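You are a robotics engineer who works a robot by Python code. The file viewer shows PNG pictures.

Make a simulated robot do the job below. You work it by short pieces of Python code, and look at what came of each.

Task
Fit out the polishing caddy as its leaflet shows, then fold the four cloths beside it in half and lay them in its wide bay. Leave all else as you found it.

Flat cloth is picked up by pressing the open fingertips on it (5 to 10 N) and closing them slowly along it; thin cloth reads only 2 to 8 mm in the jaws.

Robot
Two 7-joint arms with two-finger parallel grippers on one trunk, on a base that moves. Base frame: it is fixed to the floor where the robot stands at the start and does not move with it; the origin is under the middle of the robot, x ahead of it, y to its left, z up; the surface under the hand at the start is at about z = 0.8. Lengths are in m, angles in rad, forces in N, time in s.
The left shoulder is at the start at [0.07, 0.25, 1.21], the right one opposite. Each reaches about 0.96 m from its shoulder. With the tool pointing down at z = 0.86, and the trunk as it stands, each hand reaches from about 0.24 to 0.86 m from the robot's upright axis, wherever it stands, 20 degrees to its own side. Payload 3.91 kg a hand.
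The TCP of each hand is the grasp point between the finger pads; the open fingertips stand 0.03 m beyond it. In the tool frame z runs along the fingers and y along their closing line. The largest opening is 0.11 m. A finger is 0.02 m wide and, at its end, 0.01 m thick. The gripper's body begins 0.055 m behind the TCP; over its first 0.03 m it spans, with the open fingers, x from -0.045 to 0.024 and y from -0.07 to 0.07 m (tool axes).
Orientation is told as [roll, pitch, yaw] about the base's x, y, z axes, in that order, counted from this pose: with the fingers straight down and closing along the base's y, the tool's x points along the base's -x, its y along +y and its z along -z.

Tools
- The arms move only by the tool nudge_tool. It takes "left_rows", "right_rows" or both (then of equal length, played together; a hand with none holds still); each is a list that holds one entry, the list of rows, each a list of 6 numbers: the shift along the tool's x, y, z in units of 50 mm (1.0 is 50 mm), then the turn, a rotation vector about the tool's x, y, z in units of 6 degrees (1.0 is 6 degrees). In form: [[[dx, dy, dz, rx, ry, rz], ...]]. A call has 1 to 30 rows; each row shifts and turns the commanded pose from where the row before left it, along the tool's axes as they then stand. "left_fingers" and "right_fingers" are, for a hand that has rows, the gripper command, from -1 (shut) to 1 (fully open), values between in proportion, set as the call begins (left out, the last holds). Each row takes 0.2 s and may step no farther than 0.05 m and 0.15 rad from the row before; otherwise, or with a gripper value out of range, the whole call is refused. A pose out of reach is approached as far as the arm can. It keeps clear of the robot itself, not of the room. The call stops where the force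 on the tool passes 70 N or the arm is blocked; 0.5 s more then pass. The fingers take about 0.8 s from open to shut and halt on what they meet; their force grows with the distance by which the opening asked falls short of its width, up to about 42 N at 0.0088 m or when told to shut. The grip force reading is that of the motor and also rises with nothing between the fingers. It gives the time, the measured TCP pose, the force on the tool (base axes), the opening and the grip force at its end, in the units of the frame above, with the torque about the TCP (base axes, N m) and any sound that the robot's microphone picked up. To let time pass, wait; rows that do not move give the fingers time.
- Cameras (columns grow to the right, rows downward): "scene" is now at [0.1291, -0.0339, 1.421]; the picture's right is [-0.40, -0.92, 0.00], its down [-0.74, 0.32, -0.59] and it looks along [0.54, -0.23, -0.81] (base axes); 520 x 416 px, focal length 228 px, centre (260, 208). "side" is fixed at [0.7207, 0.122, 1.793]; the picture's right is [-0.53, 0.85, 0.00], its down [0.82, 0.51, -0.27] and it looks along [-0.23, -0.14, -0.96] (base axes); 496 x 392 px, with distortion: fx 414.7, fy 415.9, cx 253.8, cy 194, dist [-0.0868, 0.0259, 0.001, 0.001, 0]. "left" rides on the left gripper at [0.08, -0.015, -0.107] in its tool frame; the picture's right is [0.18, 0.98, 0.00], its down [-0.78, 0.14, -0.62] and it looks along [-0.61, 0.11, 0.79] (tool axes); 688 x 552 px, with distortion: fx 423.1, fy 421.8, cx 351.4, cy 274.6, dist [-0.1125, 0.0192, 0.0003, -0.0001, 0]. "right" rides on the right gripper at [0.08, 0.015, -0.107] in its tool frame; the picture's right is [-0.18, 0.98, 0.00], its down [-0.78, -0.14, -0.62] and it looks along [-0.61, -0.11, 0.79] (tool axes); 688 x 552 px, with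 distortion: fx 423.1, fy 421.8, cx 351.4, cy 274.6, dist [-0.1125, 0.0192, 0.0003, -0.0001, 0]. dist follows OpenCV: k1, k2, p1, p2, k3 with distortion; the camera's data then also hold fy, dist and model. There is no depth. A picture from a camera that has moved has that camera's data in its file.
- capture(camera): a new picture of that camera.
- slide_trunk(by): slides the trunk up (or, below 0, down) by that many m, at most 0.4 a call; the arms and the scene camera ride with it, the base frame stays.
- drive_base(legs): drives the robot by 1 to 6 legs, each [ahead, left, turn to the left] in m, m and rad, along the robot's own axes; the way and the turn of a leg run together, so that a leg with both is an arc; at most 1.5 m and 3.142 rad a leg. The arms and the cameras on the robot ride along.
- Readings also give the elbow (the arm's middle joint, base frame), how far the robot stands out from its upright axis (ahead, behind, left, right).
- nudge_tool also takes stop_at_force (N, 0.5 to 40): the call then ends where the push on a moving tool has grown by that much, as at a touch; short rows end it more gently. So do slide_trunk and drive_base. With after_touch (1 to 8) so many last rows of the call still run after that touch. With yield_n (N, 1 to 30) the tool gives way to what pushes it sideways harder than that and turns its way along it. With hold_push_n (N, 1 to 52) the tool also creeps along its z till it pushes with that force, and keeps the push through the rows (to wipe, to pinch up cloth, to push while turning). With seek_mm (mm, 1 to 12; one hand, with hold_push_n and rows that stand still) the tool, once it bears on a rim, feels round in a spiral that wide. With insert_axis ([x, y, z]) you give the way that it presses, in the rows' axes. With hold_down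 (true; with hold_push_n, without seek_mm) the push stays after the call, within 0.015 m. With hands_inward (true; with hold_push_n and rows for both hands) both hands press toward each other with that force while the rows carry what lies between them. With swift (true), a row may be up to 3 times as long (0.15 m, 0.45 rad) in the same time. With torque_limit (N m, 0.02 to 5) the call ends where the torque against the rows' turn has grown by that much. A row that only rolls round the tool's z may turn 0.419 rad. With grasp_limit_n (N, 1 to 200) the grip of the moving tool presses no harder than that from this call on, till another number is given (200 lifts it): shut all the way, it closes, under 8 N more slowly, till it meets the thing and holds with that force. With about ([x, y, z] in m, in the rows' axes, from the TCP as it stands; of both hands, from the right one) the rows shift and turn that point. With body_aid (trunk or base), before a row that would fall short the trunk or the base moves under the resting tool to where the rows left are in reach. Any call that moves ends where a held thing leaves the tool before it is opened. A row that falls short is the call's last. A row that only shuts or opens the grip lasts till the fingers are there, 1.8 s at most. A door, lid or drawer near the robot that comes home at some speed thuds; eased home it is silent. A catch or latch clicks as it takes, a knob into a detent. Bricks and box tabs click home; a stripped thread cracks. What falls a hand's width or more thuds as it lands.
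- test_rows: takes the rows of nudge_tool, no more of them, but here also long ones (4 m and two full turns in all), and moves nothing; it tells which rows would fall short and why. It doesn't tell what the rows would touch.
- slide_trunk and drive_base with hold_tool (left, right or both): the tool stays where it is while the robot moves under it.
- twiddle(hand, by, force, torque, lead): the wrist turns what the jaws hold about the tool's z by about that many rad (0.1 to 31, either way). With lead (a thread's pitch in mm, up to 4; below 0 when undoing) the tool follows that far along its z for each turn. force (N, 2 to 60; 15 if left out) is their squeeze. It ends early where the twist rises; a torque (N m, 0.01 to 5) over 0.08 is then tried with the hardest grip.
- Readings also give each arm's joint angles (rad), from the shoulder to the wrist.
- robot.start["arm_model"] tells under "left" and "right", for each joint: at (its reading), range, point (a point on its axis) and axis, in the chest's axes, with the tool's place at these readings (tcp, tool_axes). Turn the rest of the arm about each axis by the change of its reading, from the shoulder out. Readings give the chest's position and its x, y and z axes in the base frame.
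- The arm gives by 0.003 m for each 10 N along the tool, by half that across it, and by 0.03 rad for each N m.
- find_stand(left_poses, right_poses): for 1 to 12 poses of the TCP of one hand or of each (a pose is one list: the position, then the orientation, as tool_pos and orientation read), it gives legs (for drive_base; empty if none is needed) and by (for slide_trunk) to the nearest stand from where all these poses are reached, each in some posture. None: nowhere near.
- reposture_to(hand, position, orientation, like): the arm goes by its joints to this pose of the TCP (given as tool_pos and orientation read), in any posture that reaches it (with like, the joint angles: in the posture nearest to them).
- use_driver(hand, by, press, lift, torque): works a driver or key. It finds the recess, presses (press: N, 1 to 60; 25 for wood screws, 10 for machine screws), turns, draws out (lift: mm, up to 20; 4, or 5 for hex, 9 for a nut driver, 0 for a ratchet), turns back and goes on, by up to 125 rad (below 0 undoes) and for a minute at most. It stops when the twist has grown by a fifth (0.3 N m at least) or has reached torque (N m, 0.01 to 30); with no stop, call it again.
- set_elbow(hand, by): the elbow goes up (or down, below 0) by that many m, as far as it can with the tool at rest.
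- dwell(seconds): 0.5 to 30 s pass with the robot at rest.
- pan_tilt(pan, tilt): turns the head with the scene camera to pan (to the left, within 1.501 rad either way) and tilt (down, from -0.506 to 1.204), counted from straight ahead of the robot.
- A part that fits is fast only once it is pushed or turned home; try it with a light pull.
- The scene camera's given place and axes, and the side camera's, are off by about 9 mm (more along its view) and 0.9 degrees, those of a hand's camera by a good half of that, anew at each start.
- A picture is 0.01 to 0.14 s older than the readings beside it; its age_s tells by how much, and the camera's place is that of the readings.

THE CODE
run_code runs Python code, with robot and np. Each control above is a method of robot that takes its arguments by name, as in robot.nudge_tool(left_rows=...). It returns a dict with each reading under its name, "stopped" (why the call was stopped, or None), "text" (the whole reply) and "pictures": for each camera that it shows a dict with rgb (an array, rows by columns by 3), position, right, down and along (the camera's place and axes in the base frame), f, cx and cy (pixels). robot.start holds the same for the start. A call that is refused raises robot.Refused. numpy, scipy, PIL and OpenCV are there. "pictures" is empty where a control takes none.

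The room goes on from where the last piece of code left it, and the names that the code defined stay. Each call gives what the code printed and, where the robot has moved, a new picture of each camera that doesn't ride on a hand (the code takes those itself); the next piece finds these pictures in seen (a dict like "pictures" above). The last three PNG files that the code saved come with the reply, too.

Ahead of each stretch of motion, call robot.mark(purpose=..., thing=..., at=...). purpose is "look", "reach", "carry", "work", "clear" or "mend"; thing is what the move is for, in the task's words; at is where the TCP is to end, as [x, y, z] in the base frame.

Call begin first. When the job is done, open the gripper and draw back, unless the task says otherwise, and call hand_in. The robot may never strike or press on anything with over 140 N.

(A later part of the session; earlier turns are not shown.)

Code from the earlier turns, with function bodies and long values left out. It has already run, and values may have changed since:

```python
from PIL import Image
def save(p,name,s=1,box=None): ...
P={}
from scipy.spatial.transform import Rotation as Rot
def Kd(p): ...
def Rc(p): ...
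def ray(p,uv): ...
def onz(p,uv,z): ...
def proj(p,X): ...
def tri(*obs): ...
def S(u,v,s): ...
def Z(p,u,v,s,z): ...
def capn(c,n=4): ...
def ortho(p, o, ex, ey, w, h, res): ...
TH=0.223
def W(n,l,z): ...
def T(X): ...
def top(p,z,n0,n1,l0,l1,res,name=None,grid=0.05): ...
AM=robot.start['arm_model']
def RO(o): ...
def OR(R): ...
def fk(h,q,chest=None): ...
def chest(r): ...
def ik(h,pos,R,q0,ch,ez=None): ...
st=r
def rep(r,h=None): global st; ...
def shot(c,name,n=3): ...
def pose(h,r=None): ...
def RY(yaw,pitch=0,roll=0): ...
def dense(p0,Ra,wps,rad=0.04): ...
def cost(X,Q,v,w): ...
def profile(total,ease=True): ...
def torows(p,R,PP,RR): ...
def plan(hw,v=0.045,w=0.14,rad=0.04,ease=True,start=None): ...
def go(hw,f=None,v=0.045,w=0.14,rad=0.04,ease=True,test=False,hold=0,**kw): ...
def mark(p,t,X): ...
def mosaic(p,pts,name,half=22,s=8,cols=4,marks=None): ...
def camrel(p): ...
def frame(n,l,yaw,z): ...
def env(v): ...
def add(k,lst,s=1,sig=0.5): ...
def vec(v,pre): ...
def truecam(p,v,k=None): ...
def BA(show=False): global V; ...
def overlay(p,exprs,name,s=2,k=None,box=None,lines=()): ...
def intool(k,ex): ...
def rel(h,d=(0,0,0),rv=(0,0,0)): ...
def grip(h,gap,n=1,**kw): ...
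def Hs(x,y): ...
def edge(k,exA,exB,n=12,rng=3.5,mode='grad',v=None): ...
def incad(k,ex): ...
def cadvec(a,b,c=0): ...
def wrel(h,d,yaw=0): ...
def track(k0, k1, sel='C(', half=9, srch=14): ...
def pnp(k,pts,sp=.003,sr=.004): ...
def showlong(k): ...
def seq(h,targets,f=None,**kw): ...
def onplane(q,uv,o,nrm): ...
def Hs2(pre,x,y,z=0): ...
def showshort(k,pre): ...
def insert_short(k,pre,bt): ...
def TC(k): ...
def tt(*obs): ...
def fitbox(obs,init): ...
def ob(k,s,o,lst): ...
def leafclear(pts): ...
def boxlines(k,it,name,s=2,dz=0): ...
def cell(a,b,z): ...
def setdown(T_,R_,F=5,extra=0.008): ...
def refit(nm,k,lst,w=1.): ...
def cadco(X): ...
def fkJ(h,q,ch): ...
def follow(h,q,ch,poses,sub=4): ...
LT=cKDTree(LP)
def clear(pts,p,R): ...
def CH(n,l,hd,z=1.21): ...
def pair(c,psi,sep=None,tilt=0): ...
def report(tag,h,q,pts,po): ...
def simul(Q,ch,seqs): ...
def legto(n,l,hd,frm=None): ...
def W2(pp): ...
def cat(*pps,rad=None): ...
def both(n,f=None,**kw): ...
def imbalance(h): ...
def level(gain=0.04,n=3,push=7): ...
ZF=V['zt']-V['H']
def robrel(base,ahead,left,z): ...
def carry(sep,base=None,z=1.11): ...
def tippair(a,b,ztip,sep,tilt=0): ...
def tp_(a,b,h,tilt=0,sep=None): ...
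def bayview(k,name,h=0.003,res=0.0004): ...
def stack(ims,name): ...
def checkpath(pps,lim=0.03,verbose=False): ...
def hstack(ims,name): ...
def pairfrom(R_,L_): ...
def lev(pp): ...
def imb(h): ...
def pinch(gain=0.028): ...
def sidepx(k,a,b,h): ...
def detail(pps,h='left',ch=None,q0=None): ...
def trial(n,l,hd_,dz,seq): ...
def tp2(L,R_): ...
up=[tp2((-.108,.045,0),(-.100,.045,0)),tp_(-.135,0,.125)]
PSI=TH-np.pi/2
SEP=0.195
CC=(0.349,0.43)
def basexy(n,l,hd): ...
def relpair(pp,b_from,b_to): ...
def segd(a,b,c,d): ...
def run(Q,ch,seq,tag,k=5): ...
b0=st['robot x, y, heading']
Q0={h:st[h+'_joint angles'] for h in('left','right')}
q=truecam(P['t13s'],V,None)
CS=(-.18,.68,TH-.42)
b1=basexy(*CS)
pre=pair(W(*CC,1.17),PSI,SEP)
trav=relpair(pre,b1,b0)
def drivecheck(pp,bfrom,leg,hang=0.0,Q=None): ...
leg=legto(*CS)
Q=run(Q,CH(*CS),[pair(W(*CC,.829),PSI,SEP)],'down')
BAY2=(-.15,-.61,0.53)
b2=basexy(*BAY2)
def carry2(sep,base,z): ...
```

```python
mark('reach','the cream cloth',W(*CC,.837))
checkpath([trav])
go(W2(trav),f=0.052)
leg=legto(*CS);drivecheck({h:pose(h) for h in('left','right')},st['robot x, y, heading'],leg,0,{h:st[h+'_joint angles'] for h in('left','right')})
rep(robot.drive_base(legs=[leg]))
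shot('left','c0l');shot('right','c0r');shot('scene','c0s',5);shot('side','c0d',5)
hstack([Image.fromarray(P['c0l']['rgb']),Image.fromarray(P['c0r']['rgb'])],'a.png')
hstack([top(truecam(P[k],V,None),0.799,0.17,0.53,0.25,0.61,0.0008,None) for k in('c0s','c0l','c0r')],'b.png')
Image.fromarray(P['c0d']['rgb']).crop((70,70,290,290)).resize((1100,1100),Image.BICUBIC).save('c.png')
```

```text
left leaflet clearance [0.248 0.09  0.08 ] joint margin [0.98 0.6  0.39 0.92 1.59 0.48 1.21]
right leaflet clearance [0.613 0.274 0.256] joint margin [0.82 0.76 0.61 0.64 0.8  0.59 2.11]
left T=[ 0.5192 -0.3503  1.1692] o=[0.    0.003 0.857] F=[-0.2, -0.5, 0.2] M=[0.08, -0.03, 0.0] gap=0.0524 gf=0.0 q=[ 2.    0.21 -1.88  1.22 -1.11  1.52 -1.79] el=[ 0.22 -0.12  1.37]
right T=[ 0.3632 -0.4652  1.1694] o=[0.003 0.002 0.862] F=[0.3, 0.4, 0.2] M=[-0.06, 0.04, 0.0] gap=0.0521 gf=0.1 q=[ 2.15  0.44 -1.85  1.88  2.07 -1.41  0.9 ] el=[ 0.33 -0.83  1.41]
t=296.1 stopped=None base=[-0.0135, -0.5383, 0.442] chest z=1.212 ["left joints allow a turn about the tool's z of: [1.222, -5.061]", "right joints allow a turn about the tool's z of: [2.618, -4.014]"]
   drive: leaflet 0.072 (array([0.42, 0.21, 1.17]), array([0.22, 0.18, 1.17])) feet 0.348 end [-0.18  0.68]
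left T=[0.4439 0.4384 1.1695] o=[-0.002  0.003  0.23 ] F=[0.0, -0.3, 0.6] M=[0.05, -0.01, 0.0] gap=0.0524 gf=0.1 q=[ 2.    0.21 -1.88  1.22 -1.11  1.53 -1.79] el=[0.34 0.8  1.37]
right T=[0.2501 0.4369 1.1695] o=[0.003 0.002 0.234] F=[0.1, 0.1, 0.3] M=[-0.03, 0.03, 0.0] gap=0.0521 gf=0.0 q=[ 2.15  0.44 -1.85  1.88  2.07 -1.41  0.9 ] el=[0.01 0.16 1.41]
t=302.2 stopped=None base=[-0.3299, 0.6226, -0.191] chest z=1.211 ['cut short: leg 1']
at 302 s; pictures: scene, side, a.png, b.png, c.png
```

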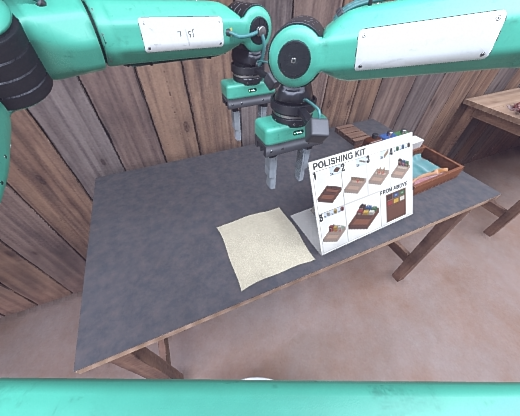

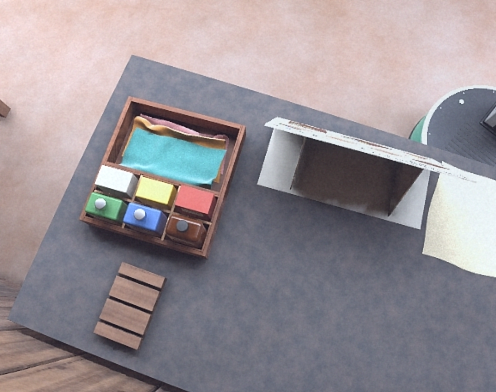

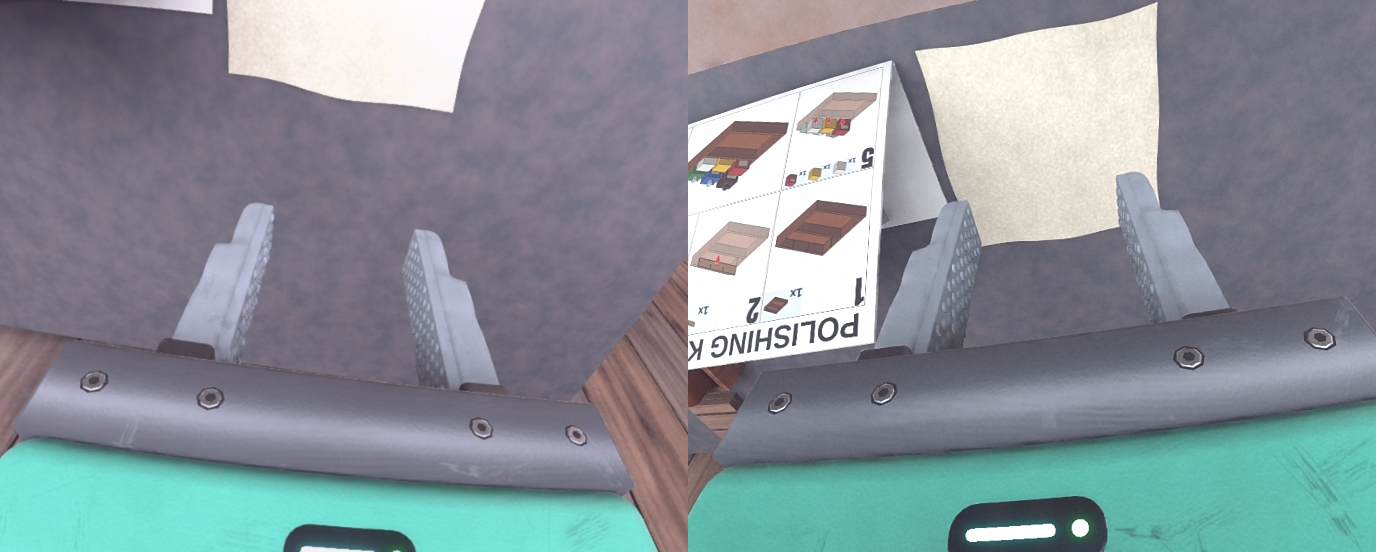

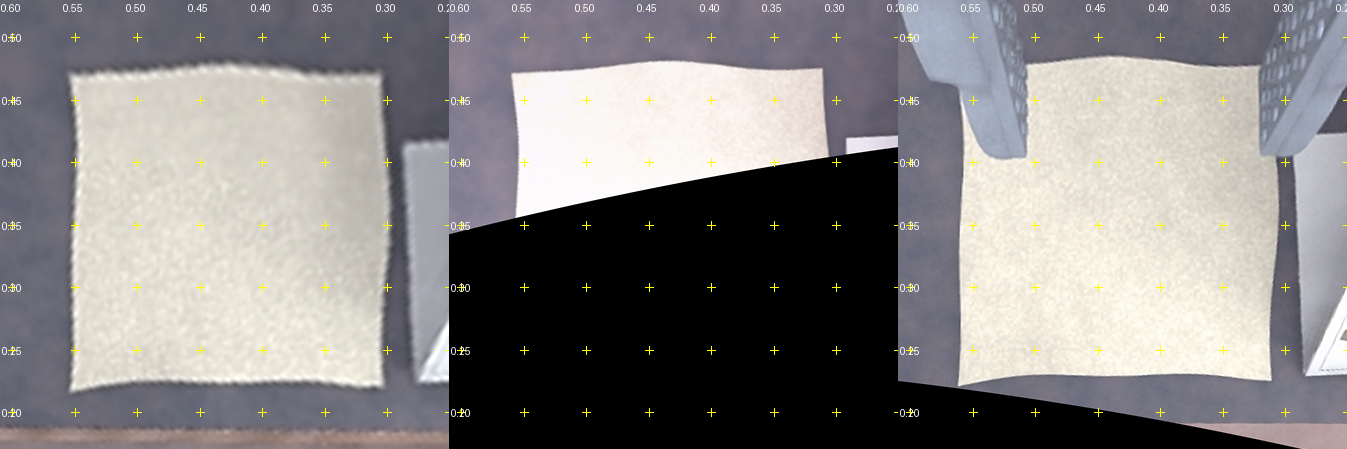

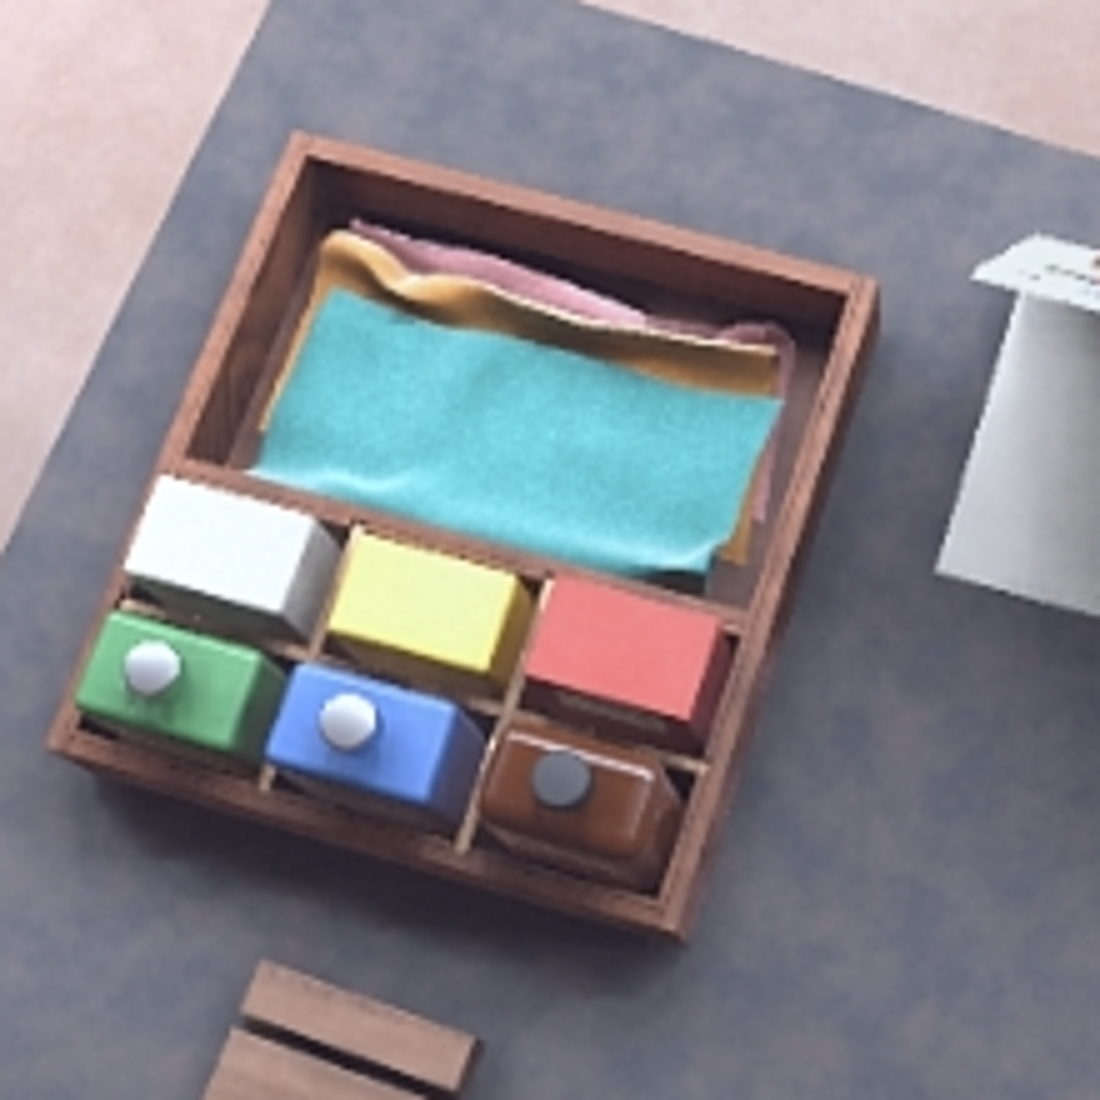

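```python
print(st['text']);print(T([*st['robot x, y, heading'][:2],0]))
for k,uvs in (('c0l',[(229,73),(453,112),(340,99)]),('c0r',[(916-688,51),(1157-688,2),(1035-688,28)])):
    q=truecam(P[k],V,None)
    pts=[T(onz(q,uv,0.799)) for uv in uvs]
    print(k,np.round(pts,4),np.mean(pts[:2],0).round(4))
```

```text
clock: 302.2
left_tool_pos: [0.336, 0.5257, 1.1695]
left_orientation: [-0.002, 0.003, 0.23]
left_contact_force: [0.0, -0.3, 0.6]
left_moment: [0.05, -0.01, 0.0]
left_finger_gap: 0.0524
left_grasp_force: 0.1
left_joint angles: [1.997, 0.208, -1.876, 1.216, -1.108, 1.527, -1.789]
left_elbow: [0.154, 0.8521, 1.3691]
right_tool_pos: [0.1473, 0.4814, 1.1695]
right_orientation: [0.003, 0.002, 0.234]
right_contact_force: [0.1, 0.1, 0.3]
right_moment: [-0.03, 0.03, 0.0]
right_finger_gap: 0.0521
right_grasp_force: 0.0
right_joint angles: [2.154, 0.442, -1.854, 1.878, 2.068, -1.41, 0.897]
right_elbow: [-0.0301, 0.1567, 1.411]
trunk travel left (down, up): [-0.647, 0.293]
robot x, y, heading: [-0.3299, 0.6226, -0.191]
stands out: [0.72, 0.29, 0.4, 0.48]
chest position: [-0.3245, 0.6247, 1.2114]
chest axes: [[0.9823, -0.187, -0.0044], [0.187, 0.9824, -0.0005], [0.0044, -0.0003, 1.0]]
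head pan, tilt: [0.0, 0.801]
cut short: leg 1
[-0.184   0.6801  0.    ]
c0l [[0.4759 0.3126 0.799 ]
 [0.4712 0.5611 0.799 ]
 [0.4823 0.4348 0.799 ]] [0.4735 0.4369 0.799 ]
c0r [[0.2265 0.3131 0.799 ]
 [0.2219 0.5623 0.799 ]
 [0.2275 0.4386 0.799 ]] [0.2242 0.4377 0.799 ]
at 302 s; pictures: none, as the robot has not moved
```

```python
CC,PSI,SEP=pairfrom((.258,.441),(.450,.4405));print(CC,PSI-TH,SEP)
pps=[lev(pair(W(*CC,.837),PSI,SEP))]
checkpath(pps)
mark('reach','the cream cloth',W(*CC,.837))
go(cat(*pps),v=0.04,rad=0.08)
B0={h:(np.array(st[h+'_contact_force']),np.array(st[h+'_moment'])) for h in('left','right')}
shot('left','c1l');shot('right','c1r');shot('scene','c1s')
hstack([Image.fromarray(P['c1l']['rgb']),Image.fromarray(P['c1r']['rgb'])],'a.png')
hstack([top(truecam(P[k],V,None),0.799,0.17,0.53,0.25,0.61,0.0006,None) for k in('c1l','c1r')],'b.png')
```

```text
(np.float64(0.354), np.float64(0.44075)) -1.5734004875747087 0.19200065104056288
left leaflet clearance [0.426 0.12  0.097] joint margin [0.98 0.54 0.48 1.1  1.5  0.48 1.2 ]
right leaflet clearance [0.27  0.121 0.091] joint margin [0.82 0.69 0.37 0.58 0.8  0.6  1.92]
left T=[0.4493 0.4396 0.8371] o=[0.004 0.004 0.22 ] F=[-0.2, -0.2, -0.1] M=[0.03, -0.04, -0.01] gap=0.0524 gf=0.1 q=[ 1.54  0.15 -2.07  1.15 -1.38  1.1  -1.77] el=[0.36 0.76 1.2 ]
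right T=[0.2587 0.4396 0.8379] o=[-0.002  0.     0.218] F=[-0.3, -0.1, 0.3] M=[0.01, -0.03, 0.0] gap=0.0521 gf=0.0 q=[ 1.67  0.29 -2.2   1.8   1.52 -0.97  1.1 ] el=[0.1  0.18 1.24]
t=305.3 stopped=None base=[-0.33, 0.6224, -0.191] chest z=1.216 ["left joints allow a turn about the tool's z of: [1.222, -4.887]", "right joints allow a turn about the tool's z of: [1.92, -4.014]"]
at 305 s; pictures: scene, side, a.png, b.png
```

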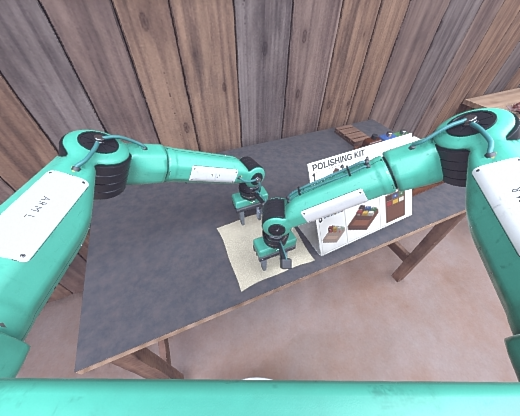

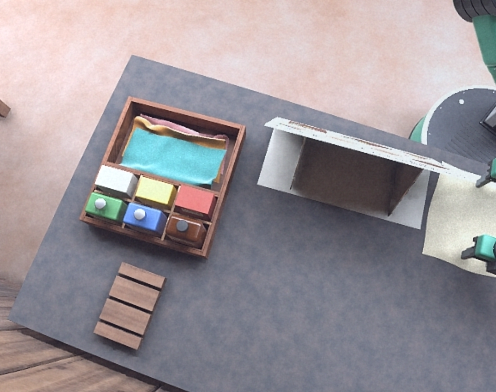

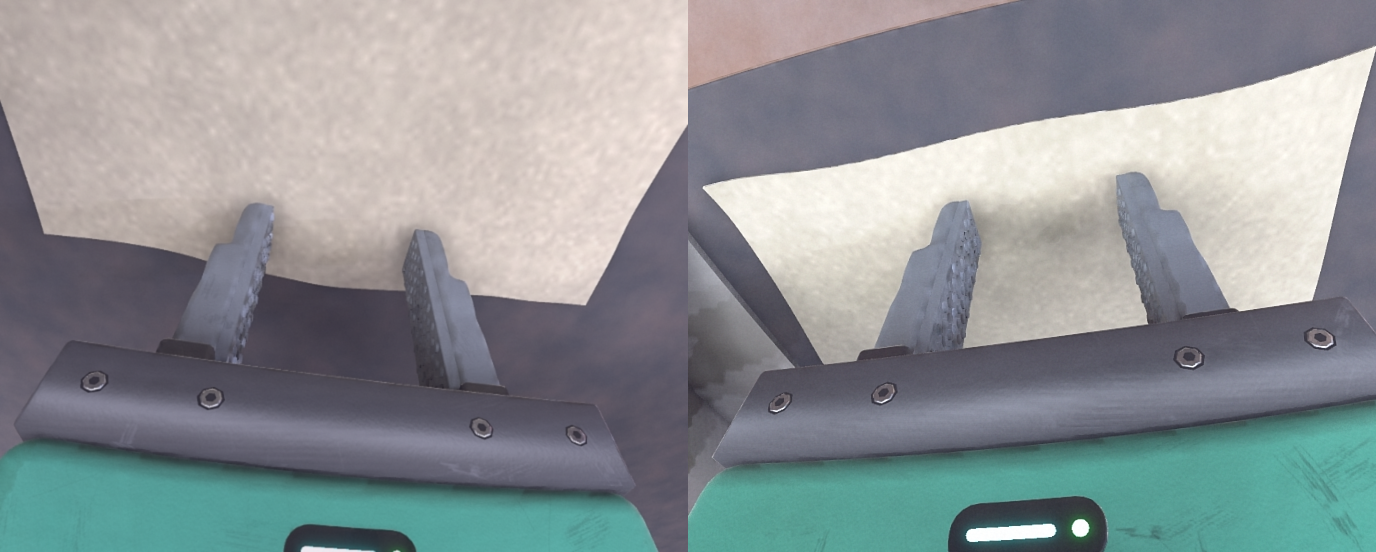

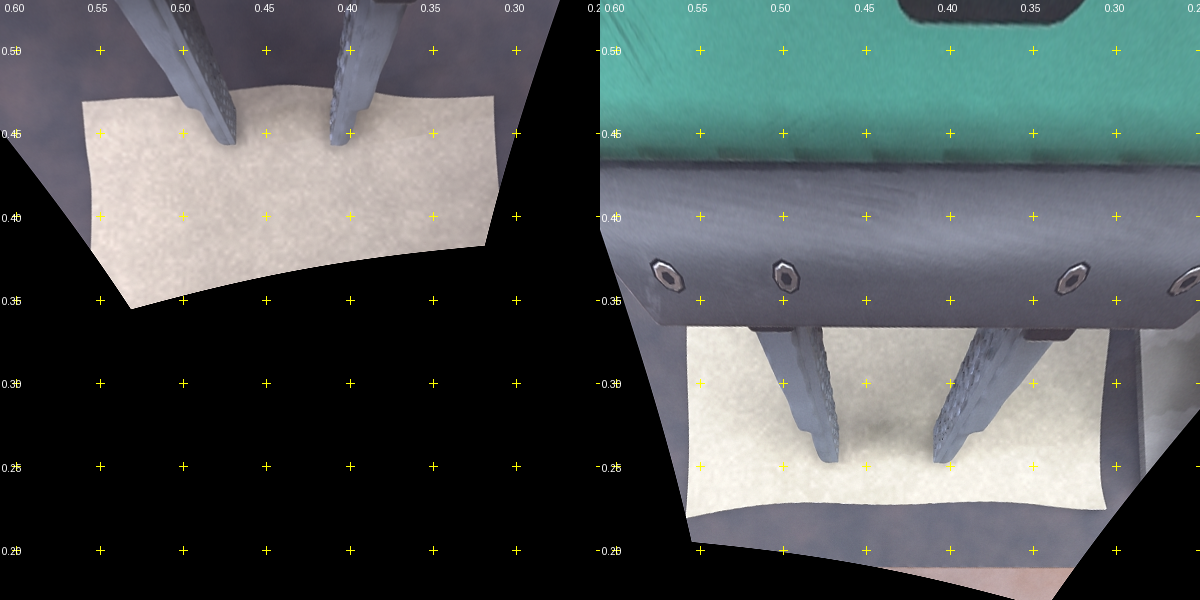

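```python
mark('work','the cream cloth',W(*CC,.829))
s=pose('right')[1].T@(W(0,-.003,0)-W(0,0,0))/0.05
rep(robot.nudge_tool(left_rows=[[[0.]*6]*5],right_rows=[[[float(s[0]),float(s[1]),0,0,0,0]]+[[0.]*6]*4],hold_push_n=7,hold_down=True))
a={}
for h in('left','right'):
    p,R=pose(h);dF=R.T@(np.array(st[h+'_contact_force'])-B0[h][0]);dM=R.T@(np.array(st[h+'_moment'])-B0[h][1])
    m=float(np.clip(dM[0]+0.03*dF[1],-0.2,0.2));print(h,dF,dM,m,imb(h))
```

```text
left T=[0.4497 0.4402 0.8289] o=[0.002 0.    0.222] F=[1.3, 0.2, 6.2] M=[0.11, -0.09, -0.01] gap=0.0524 gf=0.0 q=[ 1.52  0.14 -2.07  1.14 -1.39  1.09 -1.77] el=[0.36 0.76 1.19]
right T=[0.2583 0.4364 0.8297] o=[0.    0.    0.218] F=[0.3, -1.5, 8.2] M=[0.09, 0.12, 0.01] gap=0.0521 gf=0.0 q=[ 1.65  0.29 -2.2   1.79  1.5  -0.96  1.1 ] el=[0.1  0.18 1.24]
t=306.5 stopped=None base=[-0.3299, 0.6224, -0.191] chest z=1.216 ["left joints allow a turn about the tool's z of: [1.222, -4.887]", "right joints allow a turn about the tool's z of: [1.92, -4.014]"]
left [-1.5513  0.0725 -6.2999] [-0.067  -0.0664 -0.0001] -0.06485231356915076 [-0.078   6.2002]
right [-0.283  -1.4966 -7.9   ] [-0.1105  0.1291 -0.01  ] -0.1554471007200517 [0.0697 8.2   ]
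at 307 s; pictures: scene, side
```

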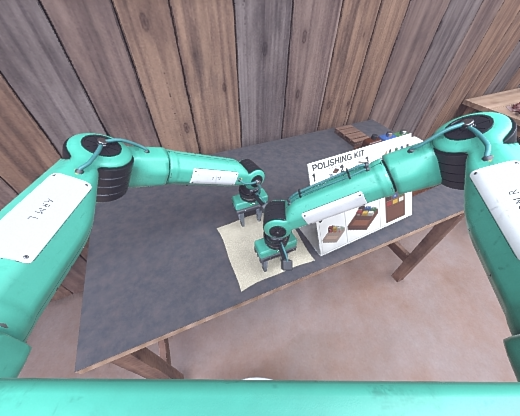

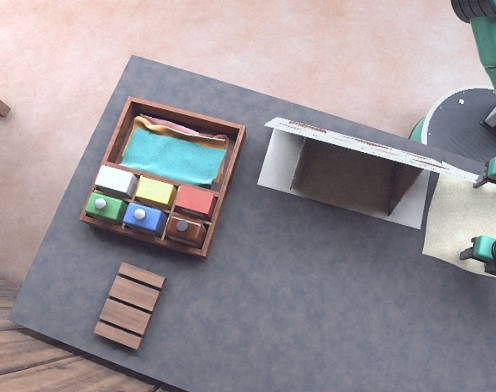

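```python
a={}
for h,m in(('left',-0.07),('right',0.0)):
    a[h+'_rows']=[[[0,0,0,float(0.028*m/np.radians(6)),0,0]]+[[0.]*6]*7]; a[h+'_fingers']=-1
rep(robot.nudge_tool(**a,hold_push_n=7,grasp_limit_n=30))
shot('left','c2l');shot('right','c2r')
hstack([Image.fromarray(P['c2l']['rgb']),Image.fromarray(P['c2r']['rgb'])],'a.png')
hstack([top(truecam(P[k],V,None),0.799,0.17,0.53,0.25,0.61,0.0006,None) for k in('c2l','c2r')],'b.png')
```

```text
left T=[0.4494 0.4393 0.8291] o=[ 0.003 -0.002  0.224] F=[-0.4, -1.0, 5.9] M=[0.04, -0.08, 0.0] gap=0.0023 gf=18.3 q=[ 1.52  0.14 -2.07  1.14 -1.39  1.09 -1.77] el=[0.36 0.76 1.19]
right T=[0.2586 0.4363 0.8296] o=[0.003 0.001 0.221] F=[0.6, -0.6, 7.3] M=[-0.05, 0.09, 0.0] gap=0.0023 gf=18.7 q=[ 1.65  0.29 -2.2   1.79  1.51 -0.96  1.09] el=[0.1  0.18 1.23]
t=308.3 stopped=None base=[-0.33, 0.6223, -0.191] chest z=1.216 ["left joints allow a turn about the tool's z of: [1.222, -4.887]", "right joints allow a turn about the tool's z of: [1.92, -4.014]"]
at 308 s; pictures: scene, side, a.png, b.png
```

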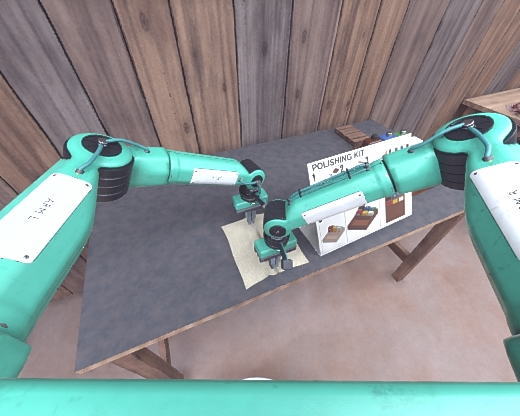

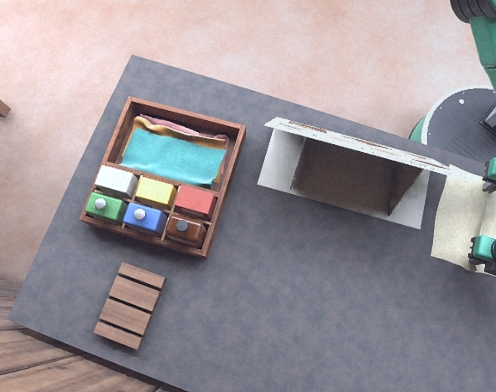

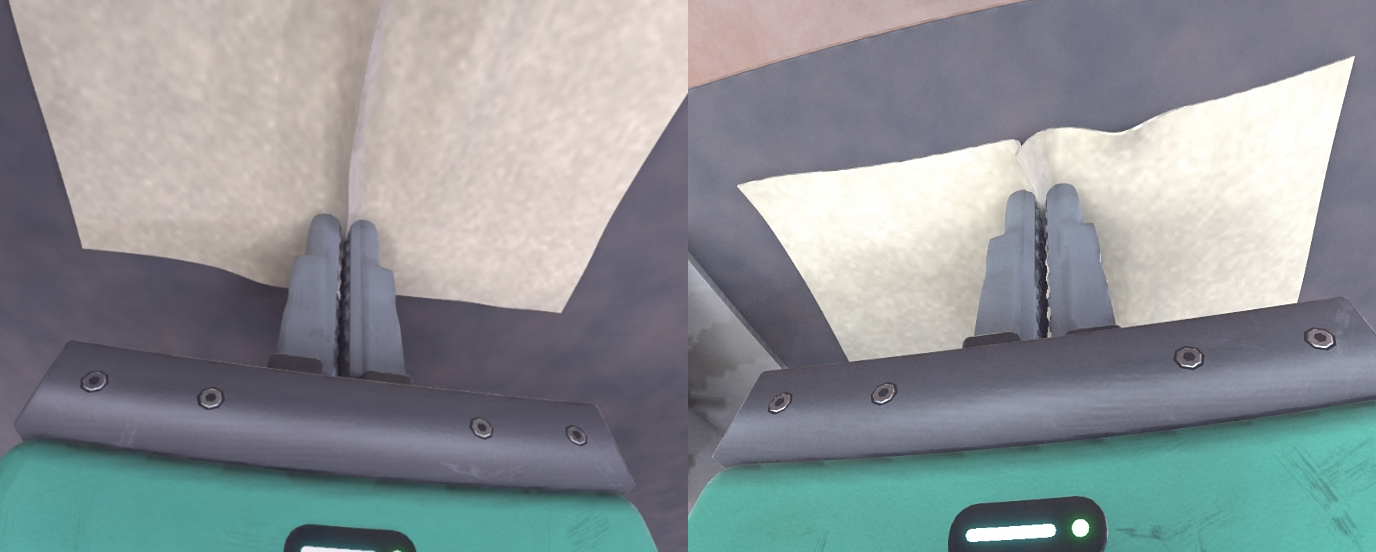

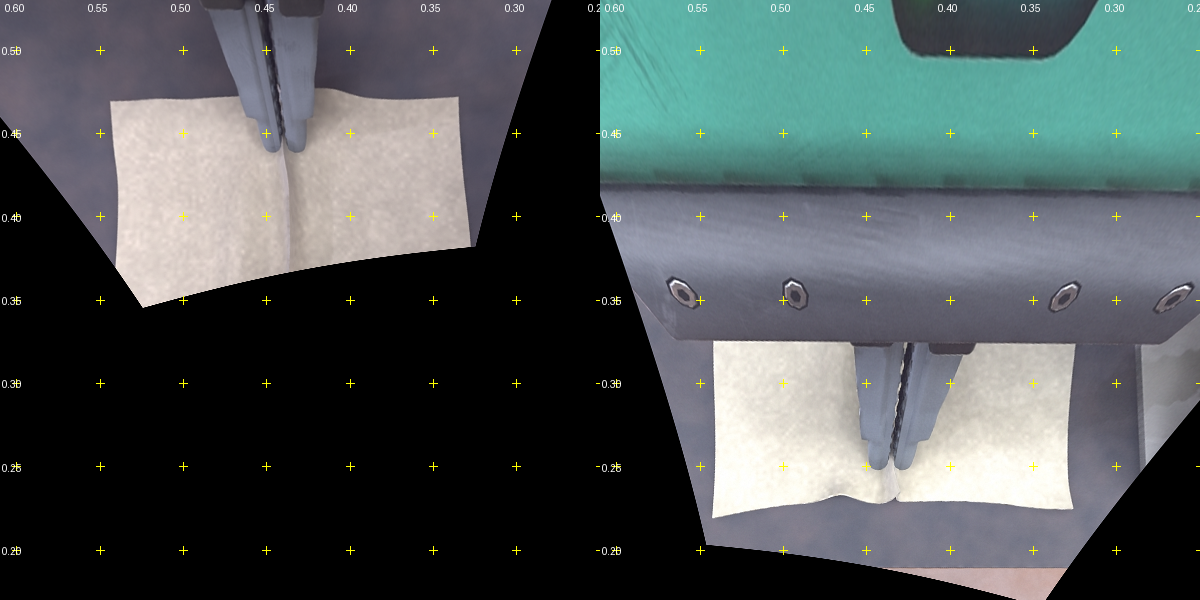

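```python
CC,PSI,SEP=pairfrom(T(pose('right')[0])[:2],T(pose('left')[0])[:2]);print(CC,PSI-TH,SEP)
SEP2=SEP-0.005
b1=st['robot x, y, heading'];Q1={h:st[h+'_joint angles'] for h in('left','right')}
def carry2(sep,base,z): return pair(robrel(base,0.72,0.09,z),base[2]-0.26,sep)
cp=carry2(SEP2,b1,1.11);print(T(cp['left'][0]),T(cp['right'][0]))
pps=[pair(W(*CC,.86),PSI,SEP2),pair(W(*CC,1.0),PSI,SEP2),cp]
Q2=run(Q1,chest(st),pps,'lift')
# hanging cloth against the leaflet during the lift
XL,_=dense(*pose('left'),[pp['left'] for pp in pps]);XR,_=dense(*pose('right'),[pp['right'] for pp in pps])
d=[]
for s in np.linspace(0,1,30):
    L=XL[int(s*(len(XL)-1))];R_=XR[int(s*(len(XR)-1))]
    d.append(LT.query(np.array([L+(R_-L)*u+[0,0,-.03-k] for u in np.linspace(-.17,1.17,9) for k in np.linspace(0,.12,4)]))[0].min())
print('cloth to leaflet',min(d))
for MID in((-.09,.42,TH-.05),(-.06,.40,TH-.1),(-.1,.45,TH+.05)):
    bm=basexy(*MID);lg1=legto(*MID);lg2=legto(*BAY2,frm=bm);print(MID,np.round(lg1,3),np.round(lg2,3))
    drivecheck(cp,b1,lg1,0.125,Q2);drivecheck(relpair(cp,b1,bm),bm,lg2,0.125,Q2)
r=relpair(cp,b1,basexy(*BAY2));print(cadco(r['left'][0]),cadco(r['right'][0]))
Q3=run(Q2,CH(*BAY2),[tp_(-.195,0,.225),tp_(-.210,0,.152),tp_(-.145,0,.058,.09),tp_(-.108,0,.024,0)],'lay')
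```

```text
(np.float64(0.3539884463148424), np.float64(0.4378039542713199)) -1.555173240987909 0.1908066298638494
[0.5692 0.5452 1.11  ] [0.4532 0.4    1.11  ]
   lift left clear [0.427 0.118 0.097] margin 0.49 j3 q [ 1.91  0.35 -2.02  1.06 -1.13  1.45 -1.22] el [0.36 0.85 1.33]
   lift right clear [0.269 0.119 0.081] margin 0.37 j3 q [ 1.85  0.14 -1.84  1.1   1.92 -1.5  -0.4 ] el [0.12 0.24 1.32]
      forearms apart 0.169
cloth to leaflet 0.10159137802903505
(-0.09, 0.42, 0.173) [ 0.152 -0.233  0.364] [-0.193 -1.019  0.357]
   drive: leaflet 0.106 (array([0.57, 0.55, 1.11]), array([0.46, 0.4 , 1.11])) feet 0.461 end [-0.09  0.42]
   drive: leaflet 0.1 (array([ 0.51, -0.17,  1.11]), array([ 0.51, -0.36,  1.11])) feet 0.365 end [-0.15 -0.61]
(-0.06, 0.4, 0.123) [ 0.192 -0.24   0.314] [-0.195 -1.002  0.407]
   drive: leaflet 0.105 (array([0.57, 0.54, 1.11]), array([0.46, 0.4 , 1.11])) feet 0.46 end [-0.06  0.4 ]
   drive: leaflet 0.101 (array([ 0.51, -0.18,  1.11]), array([ 0.51, -0.36,  1.11])) feet 0.364 end [-0.15 -0.61]
(-0.1, 0.45, 0.273) [ 0.126 -0.213  0.464] [-0.238 -1.037  0.257]
   drive: leaflet 0.108 (array([0.57, 0.55, 1.11]), array([0.46, 0.4 , 1.11])) feet 0.461 end [-0.1   0.45]
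   drive: leaflet 0.1 (array([ 0.51, -0.17,  1.11]), array([ 0.51, -0.35,  1.11])) feet 0.362 end [-0.15 -0.61]
[-0.0744  0.1348  0.2552] [-0.0745 -0.051   0.2552]
   lay left clear [0.209 0.041 0.08 ] margin 0.43 j3 q [ 1.61  0.33 -2.13  1.16 -1.3   1.1  -1.07] el [ 0.17 -0.13  1.22]
   lay right clear [0.58  0.265 0.251] margin 0.51 j6 q [ 1.56  0.19 -2.01  1.24  1.71 -1.15 -0.29] el [ 0.38 -0.76  1.2 ]
      forearms apart 0.186
at 308 s; pictures: none, as the robot has not moved
```

```python
mark('work','the cream cloth',(cp['left'][0]+cp['right'][0])/2)
go(cat(*pps),v=0.022,w=0.08,rad=0.06)
shot('left','c3l');shot('right','c3r');shot('scene','c3s',5)
hstack([Image.fromarray(P['c3l']['rgb']),Image.fromarray(P['c3r']['rgb'])],'a.png')
Image.fromarray(P['c3s']['rgb']).crop((170,110,300,220)).resize((1040,880),Image.BICUBIC).save('b.png')
```

```text
left T=[0.5696 0.5453 1.1064] o=[0.003 0.003 1.115] F=[-0.3, -0.1, 0.1] M=[0.01, -0.05, -0.03] gap=0.0023 gf=26.0 q=[ 1.91  0.37 -2.01  1.09 -1.15  1.45 -1.21] el=[0.36 0.86 1.34]
right T=[0.4523 0.4013 1.1078] o=[-0.005  0.004  1.121] F=[0.0, 0.1, 0.5] M=[-0.02, 0.02, -0.03] gap=0.0023 gf=25.9 q=[ 1.85  0.15 -1.83  1.14  1.9  -1.5  -0.37] el=[0.12 0.23 1.32]
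t=313.6 stopped=None base=[-0.33, 0.6224, -0.191] chest z=1.216 ["left joints allow a turn about the tool's z of: [1.745, -4.363]", "right joints allow a turn about the tool's z of: [3.665, -2.618]"]
at 314 s; pictures: scene, side, a.png, b.png
```

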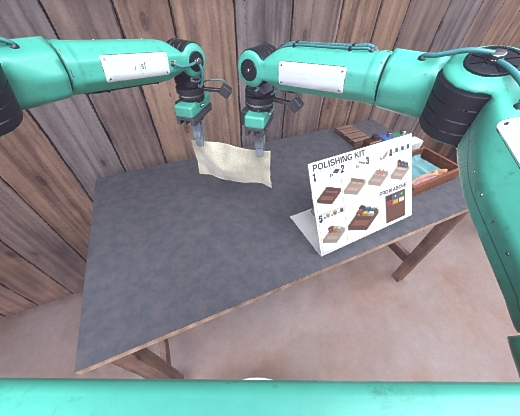

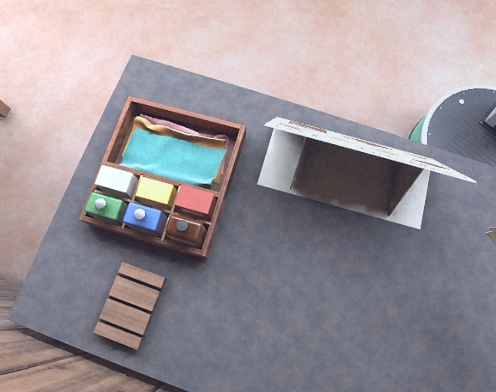

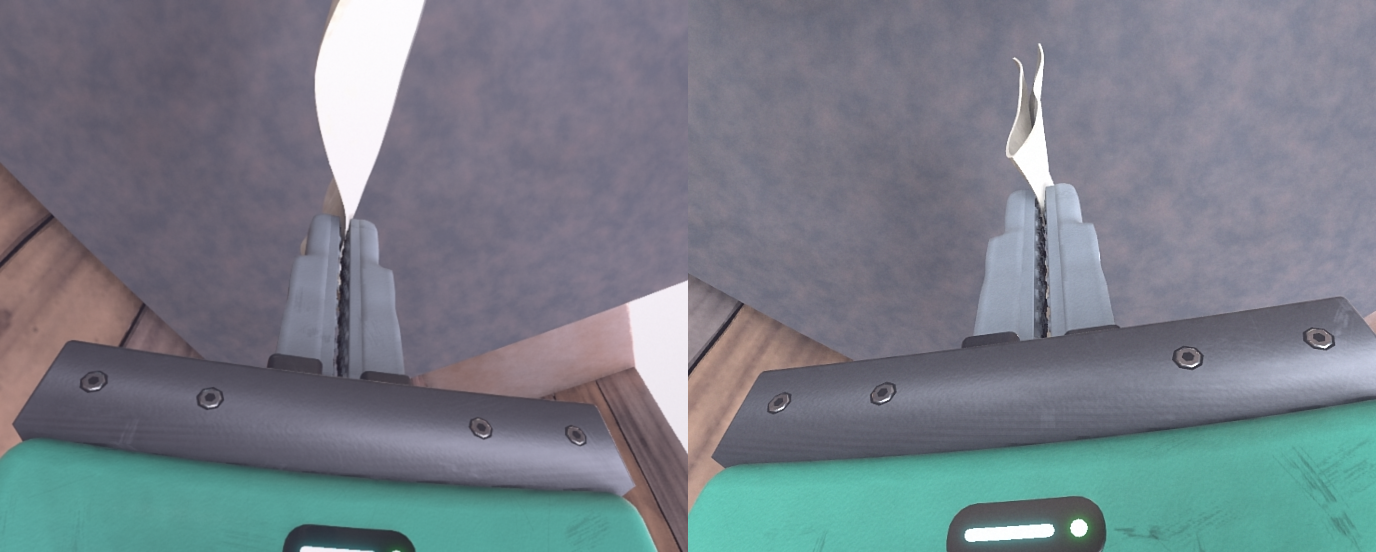

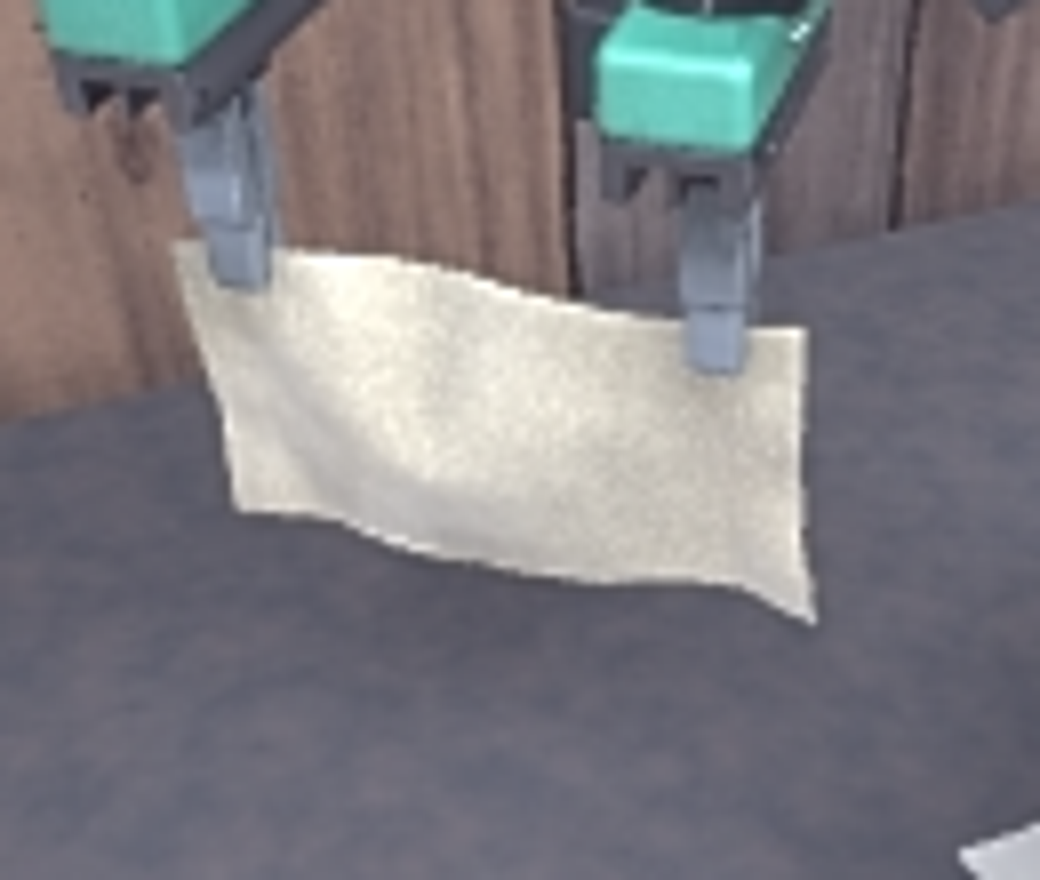

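```python
MID=(-.09,.42,TH-.05);bm=basexy(*MID)
legs=[legto(*MID),legto(*BAY2,frm=bm)]
mark('carry','the cream cloth',cell(-.074,.042,1.11))
rep(robot.drive_base(legs=legs))
shot('left','c4l');shot('right','c4r');shot('scene','c4s',5);shot('side','c4d',5)
hstack([Image.fromarray(P['c4l']['rgb']),Image.fromarray(P['c4r']['rgb'])],'a.png')
stack([bayview('c4l',None,0.048),bayview('c4r',None,0.048)],'b.png')
print(cadco(pose('left')[0]),cadco(pose('right')[0]),T([*st['robot x, y, heading'][:2],0]))
```

```text
left T=[ 0.5031 -0.2258  1.1063] o=[0.004 0.003 1.826] F=[0.0, 0.0, 0.5] M=[0.01, -0.01, -0.03] gap=0.0023 gf=26.4 q=[ 1.91  0.37 -2.01  1.09 -1.15  1.45 -1.21] el=[ 0.14 -0.13  1.34]
right T=[ 0.5075 -0.4121  1.1074] o=[-0.003  0.     1.829] F=[-0.1, 0.4, -0.1] M=[-0.06, -0.02, -0.03] gap=0.0023 gf=25.6 q=[ 1.85  0.15 -1.83  1.14  1.9  -1.5  -0.37] el=[ 0.36 -0.76  1.32]
t=321.1 stopped=None base=[-0.0169, -0.6347, 0.524] chest z=1.216 []
[-0.0766  0.123   0.2515] [-0.0811 -0.0634  0.2526] [-0.1568 -0.6152  0.    ]
at 322 s; pictures: scene, side, a.png, b.png
```

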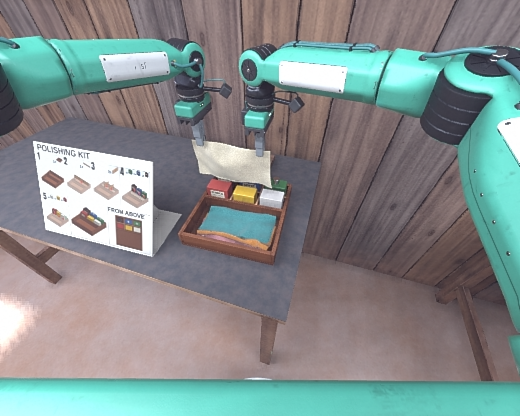

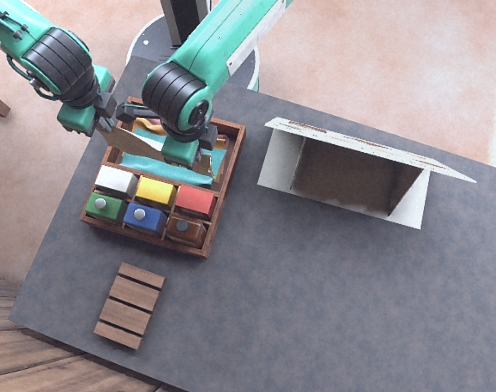

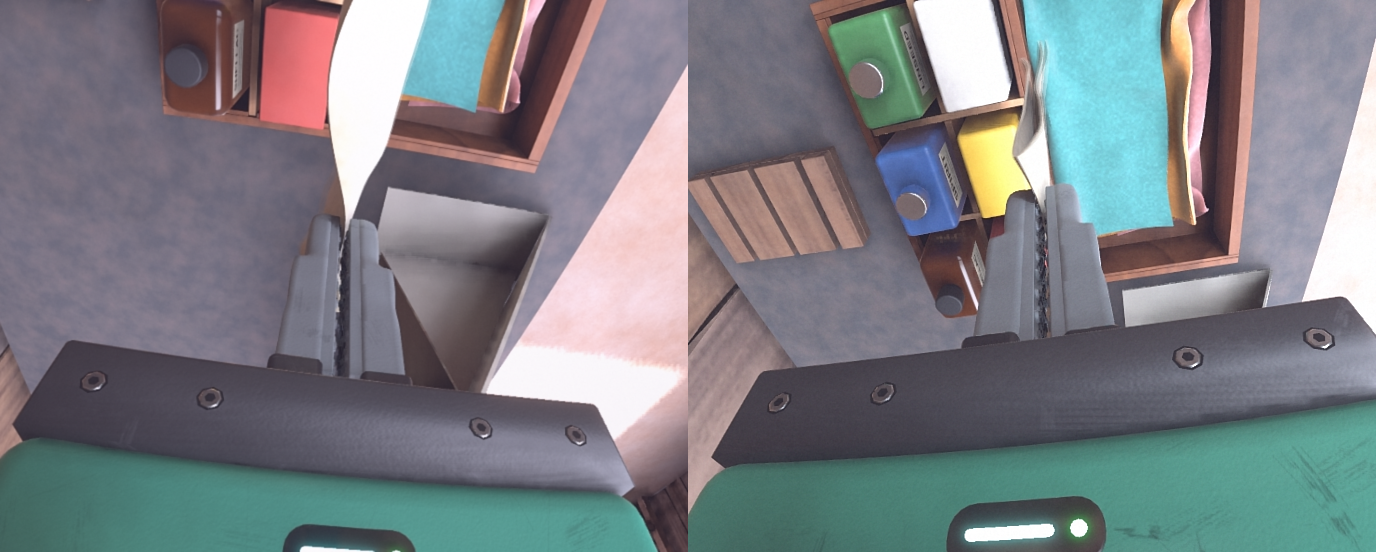

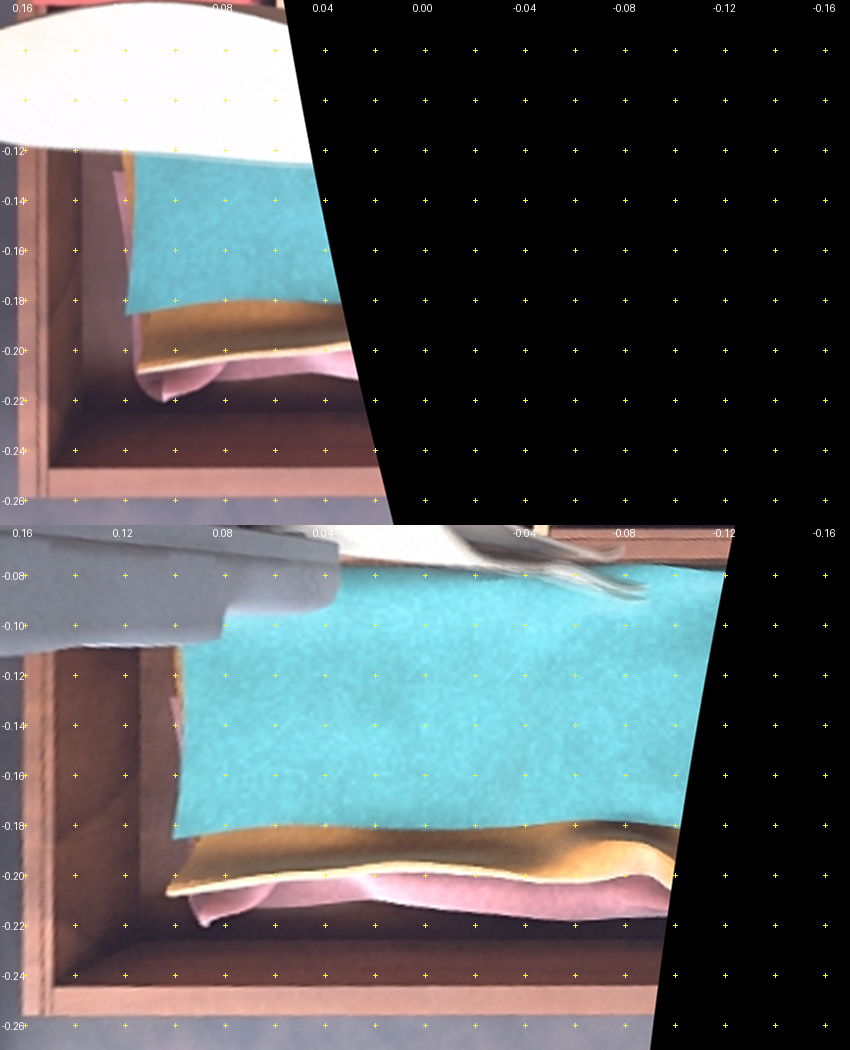

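```python
OFF=np.array([.004,.004]);SEP2=0.190
pps=[tp_(-.195,0,.228),tp_(-.208,0,.155)]
lay=[tp_(-.205,0,.134),tp_(-.181,0,.102,.04),tp_(-.143,0,.063,.09)]
checkpath(pps+lay+[tp_(-.108,0,.026)],lim=0.025)
mark('carry','the cream cloth',cell(-.106,.004,ZF+.056))
go(cat(*pps),v=0.02,rad=0.05)
shot('left','c5l');shot('right','c5r');shot('scene','c5s',5)
hstack([Image.fromarray(P['c5l']['rgb']),Image.fromarray(P['c5r']['rgb'])],'a.png')
Image.fromarray(P['c5s']['rgb']).crop((160,160,310,280)).resize((1050,840),Image.BICUBIC).save('b.png')
```

```text
left leaflet clearance [0.21  0.04  0.077] joint margin [1.   0.74 0.43 0.86 1.52 0.55 1.78]
right leaflet clearance [0.58  0.266 0.258] joint margin [1.11 0.55 0.57 0.88 0.96 0.51 2.62]
left T=[ 0.377  -0.2573  0.9921] o=[0.    0.002 1.842] F=[0.2, -0.1, -0.3] M=[0.02, 0.03, -0.03] gap=0.0023 gf=26.1 q=[ 1.9   0.59 -2.1   1.68 -1.32  1.21 -0.85] el=[ 0.09 -0.06  1.31]
right T=[ 0.3854 -0.4461  0.9915] o=[0.    0.002 1.845] F=[0.1, 0.3, 0.2] M=[-0.04, 0.02, -0.02] gap=0.0023 gf=26.1 q=[ 1.79  0.27 -1.92  1.65  1.76 -1.27 -0.01] el=[ 0.37 -0.8   1.29]
t=325.6 stopped=None base=[-0.017, -0.6346, 0.524] chest z=1.210 ["left joints allow a turn about the tool's z of: [2.094, -4.014]", "right joints allow a turn about the tool's z of: [3.316, -2.967]"]
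at 326 s; pictures: scene, side, a.png, b.png
```

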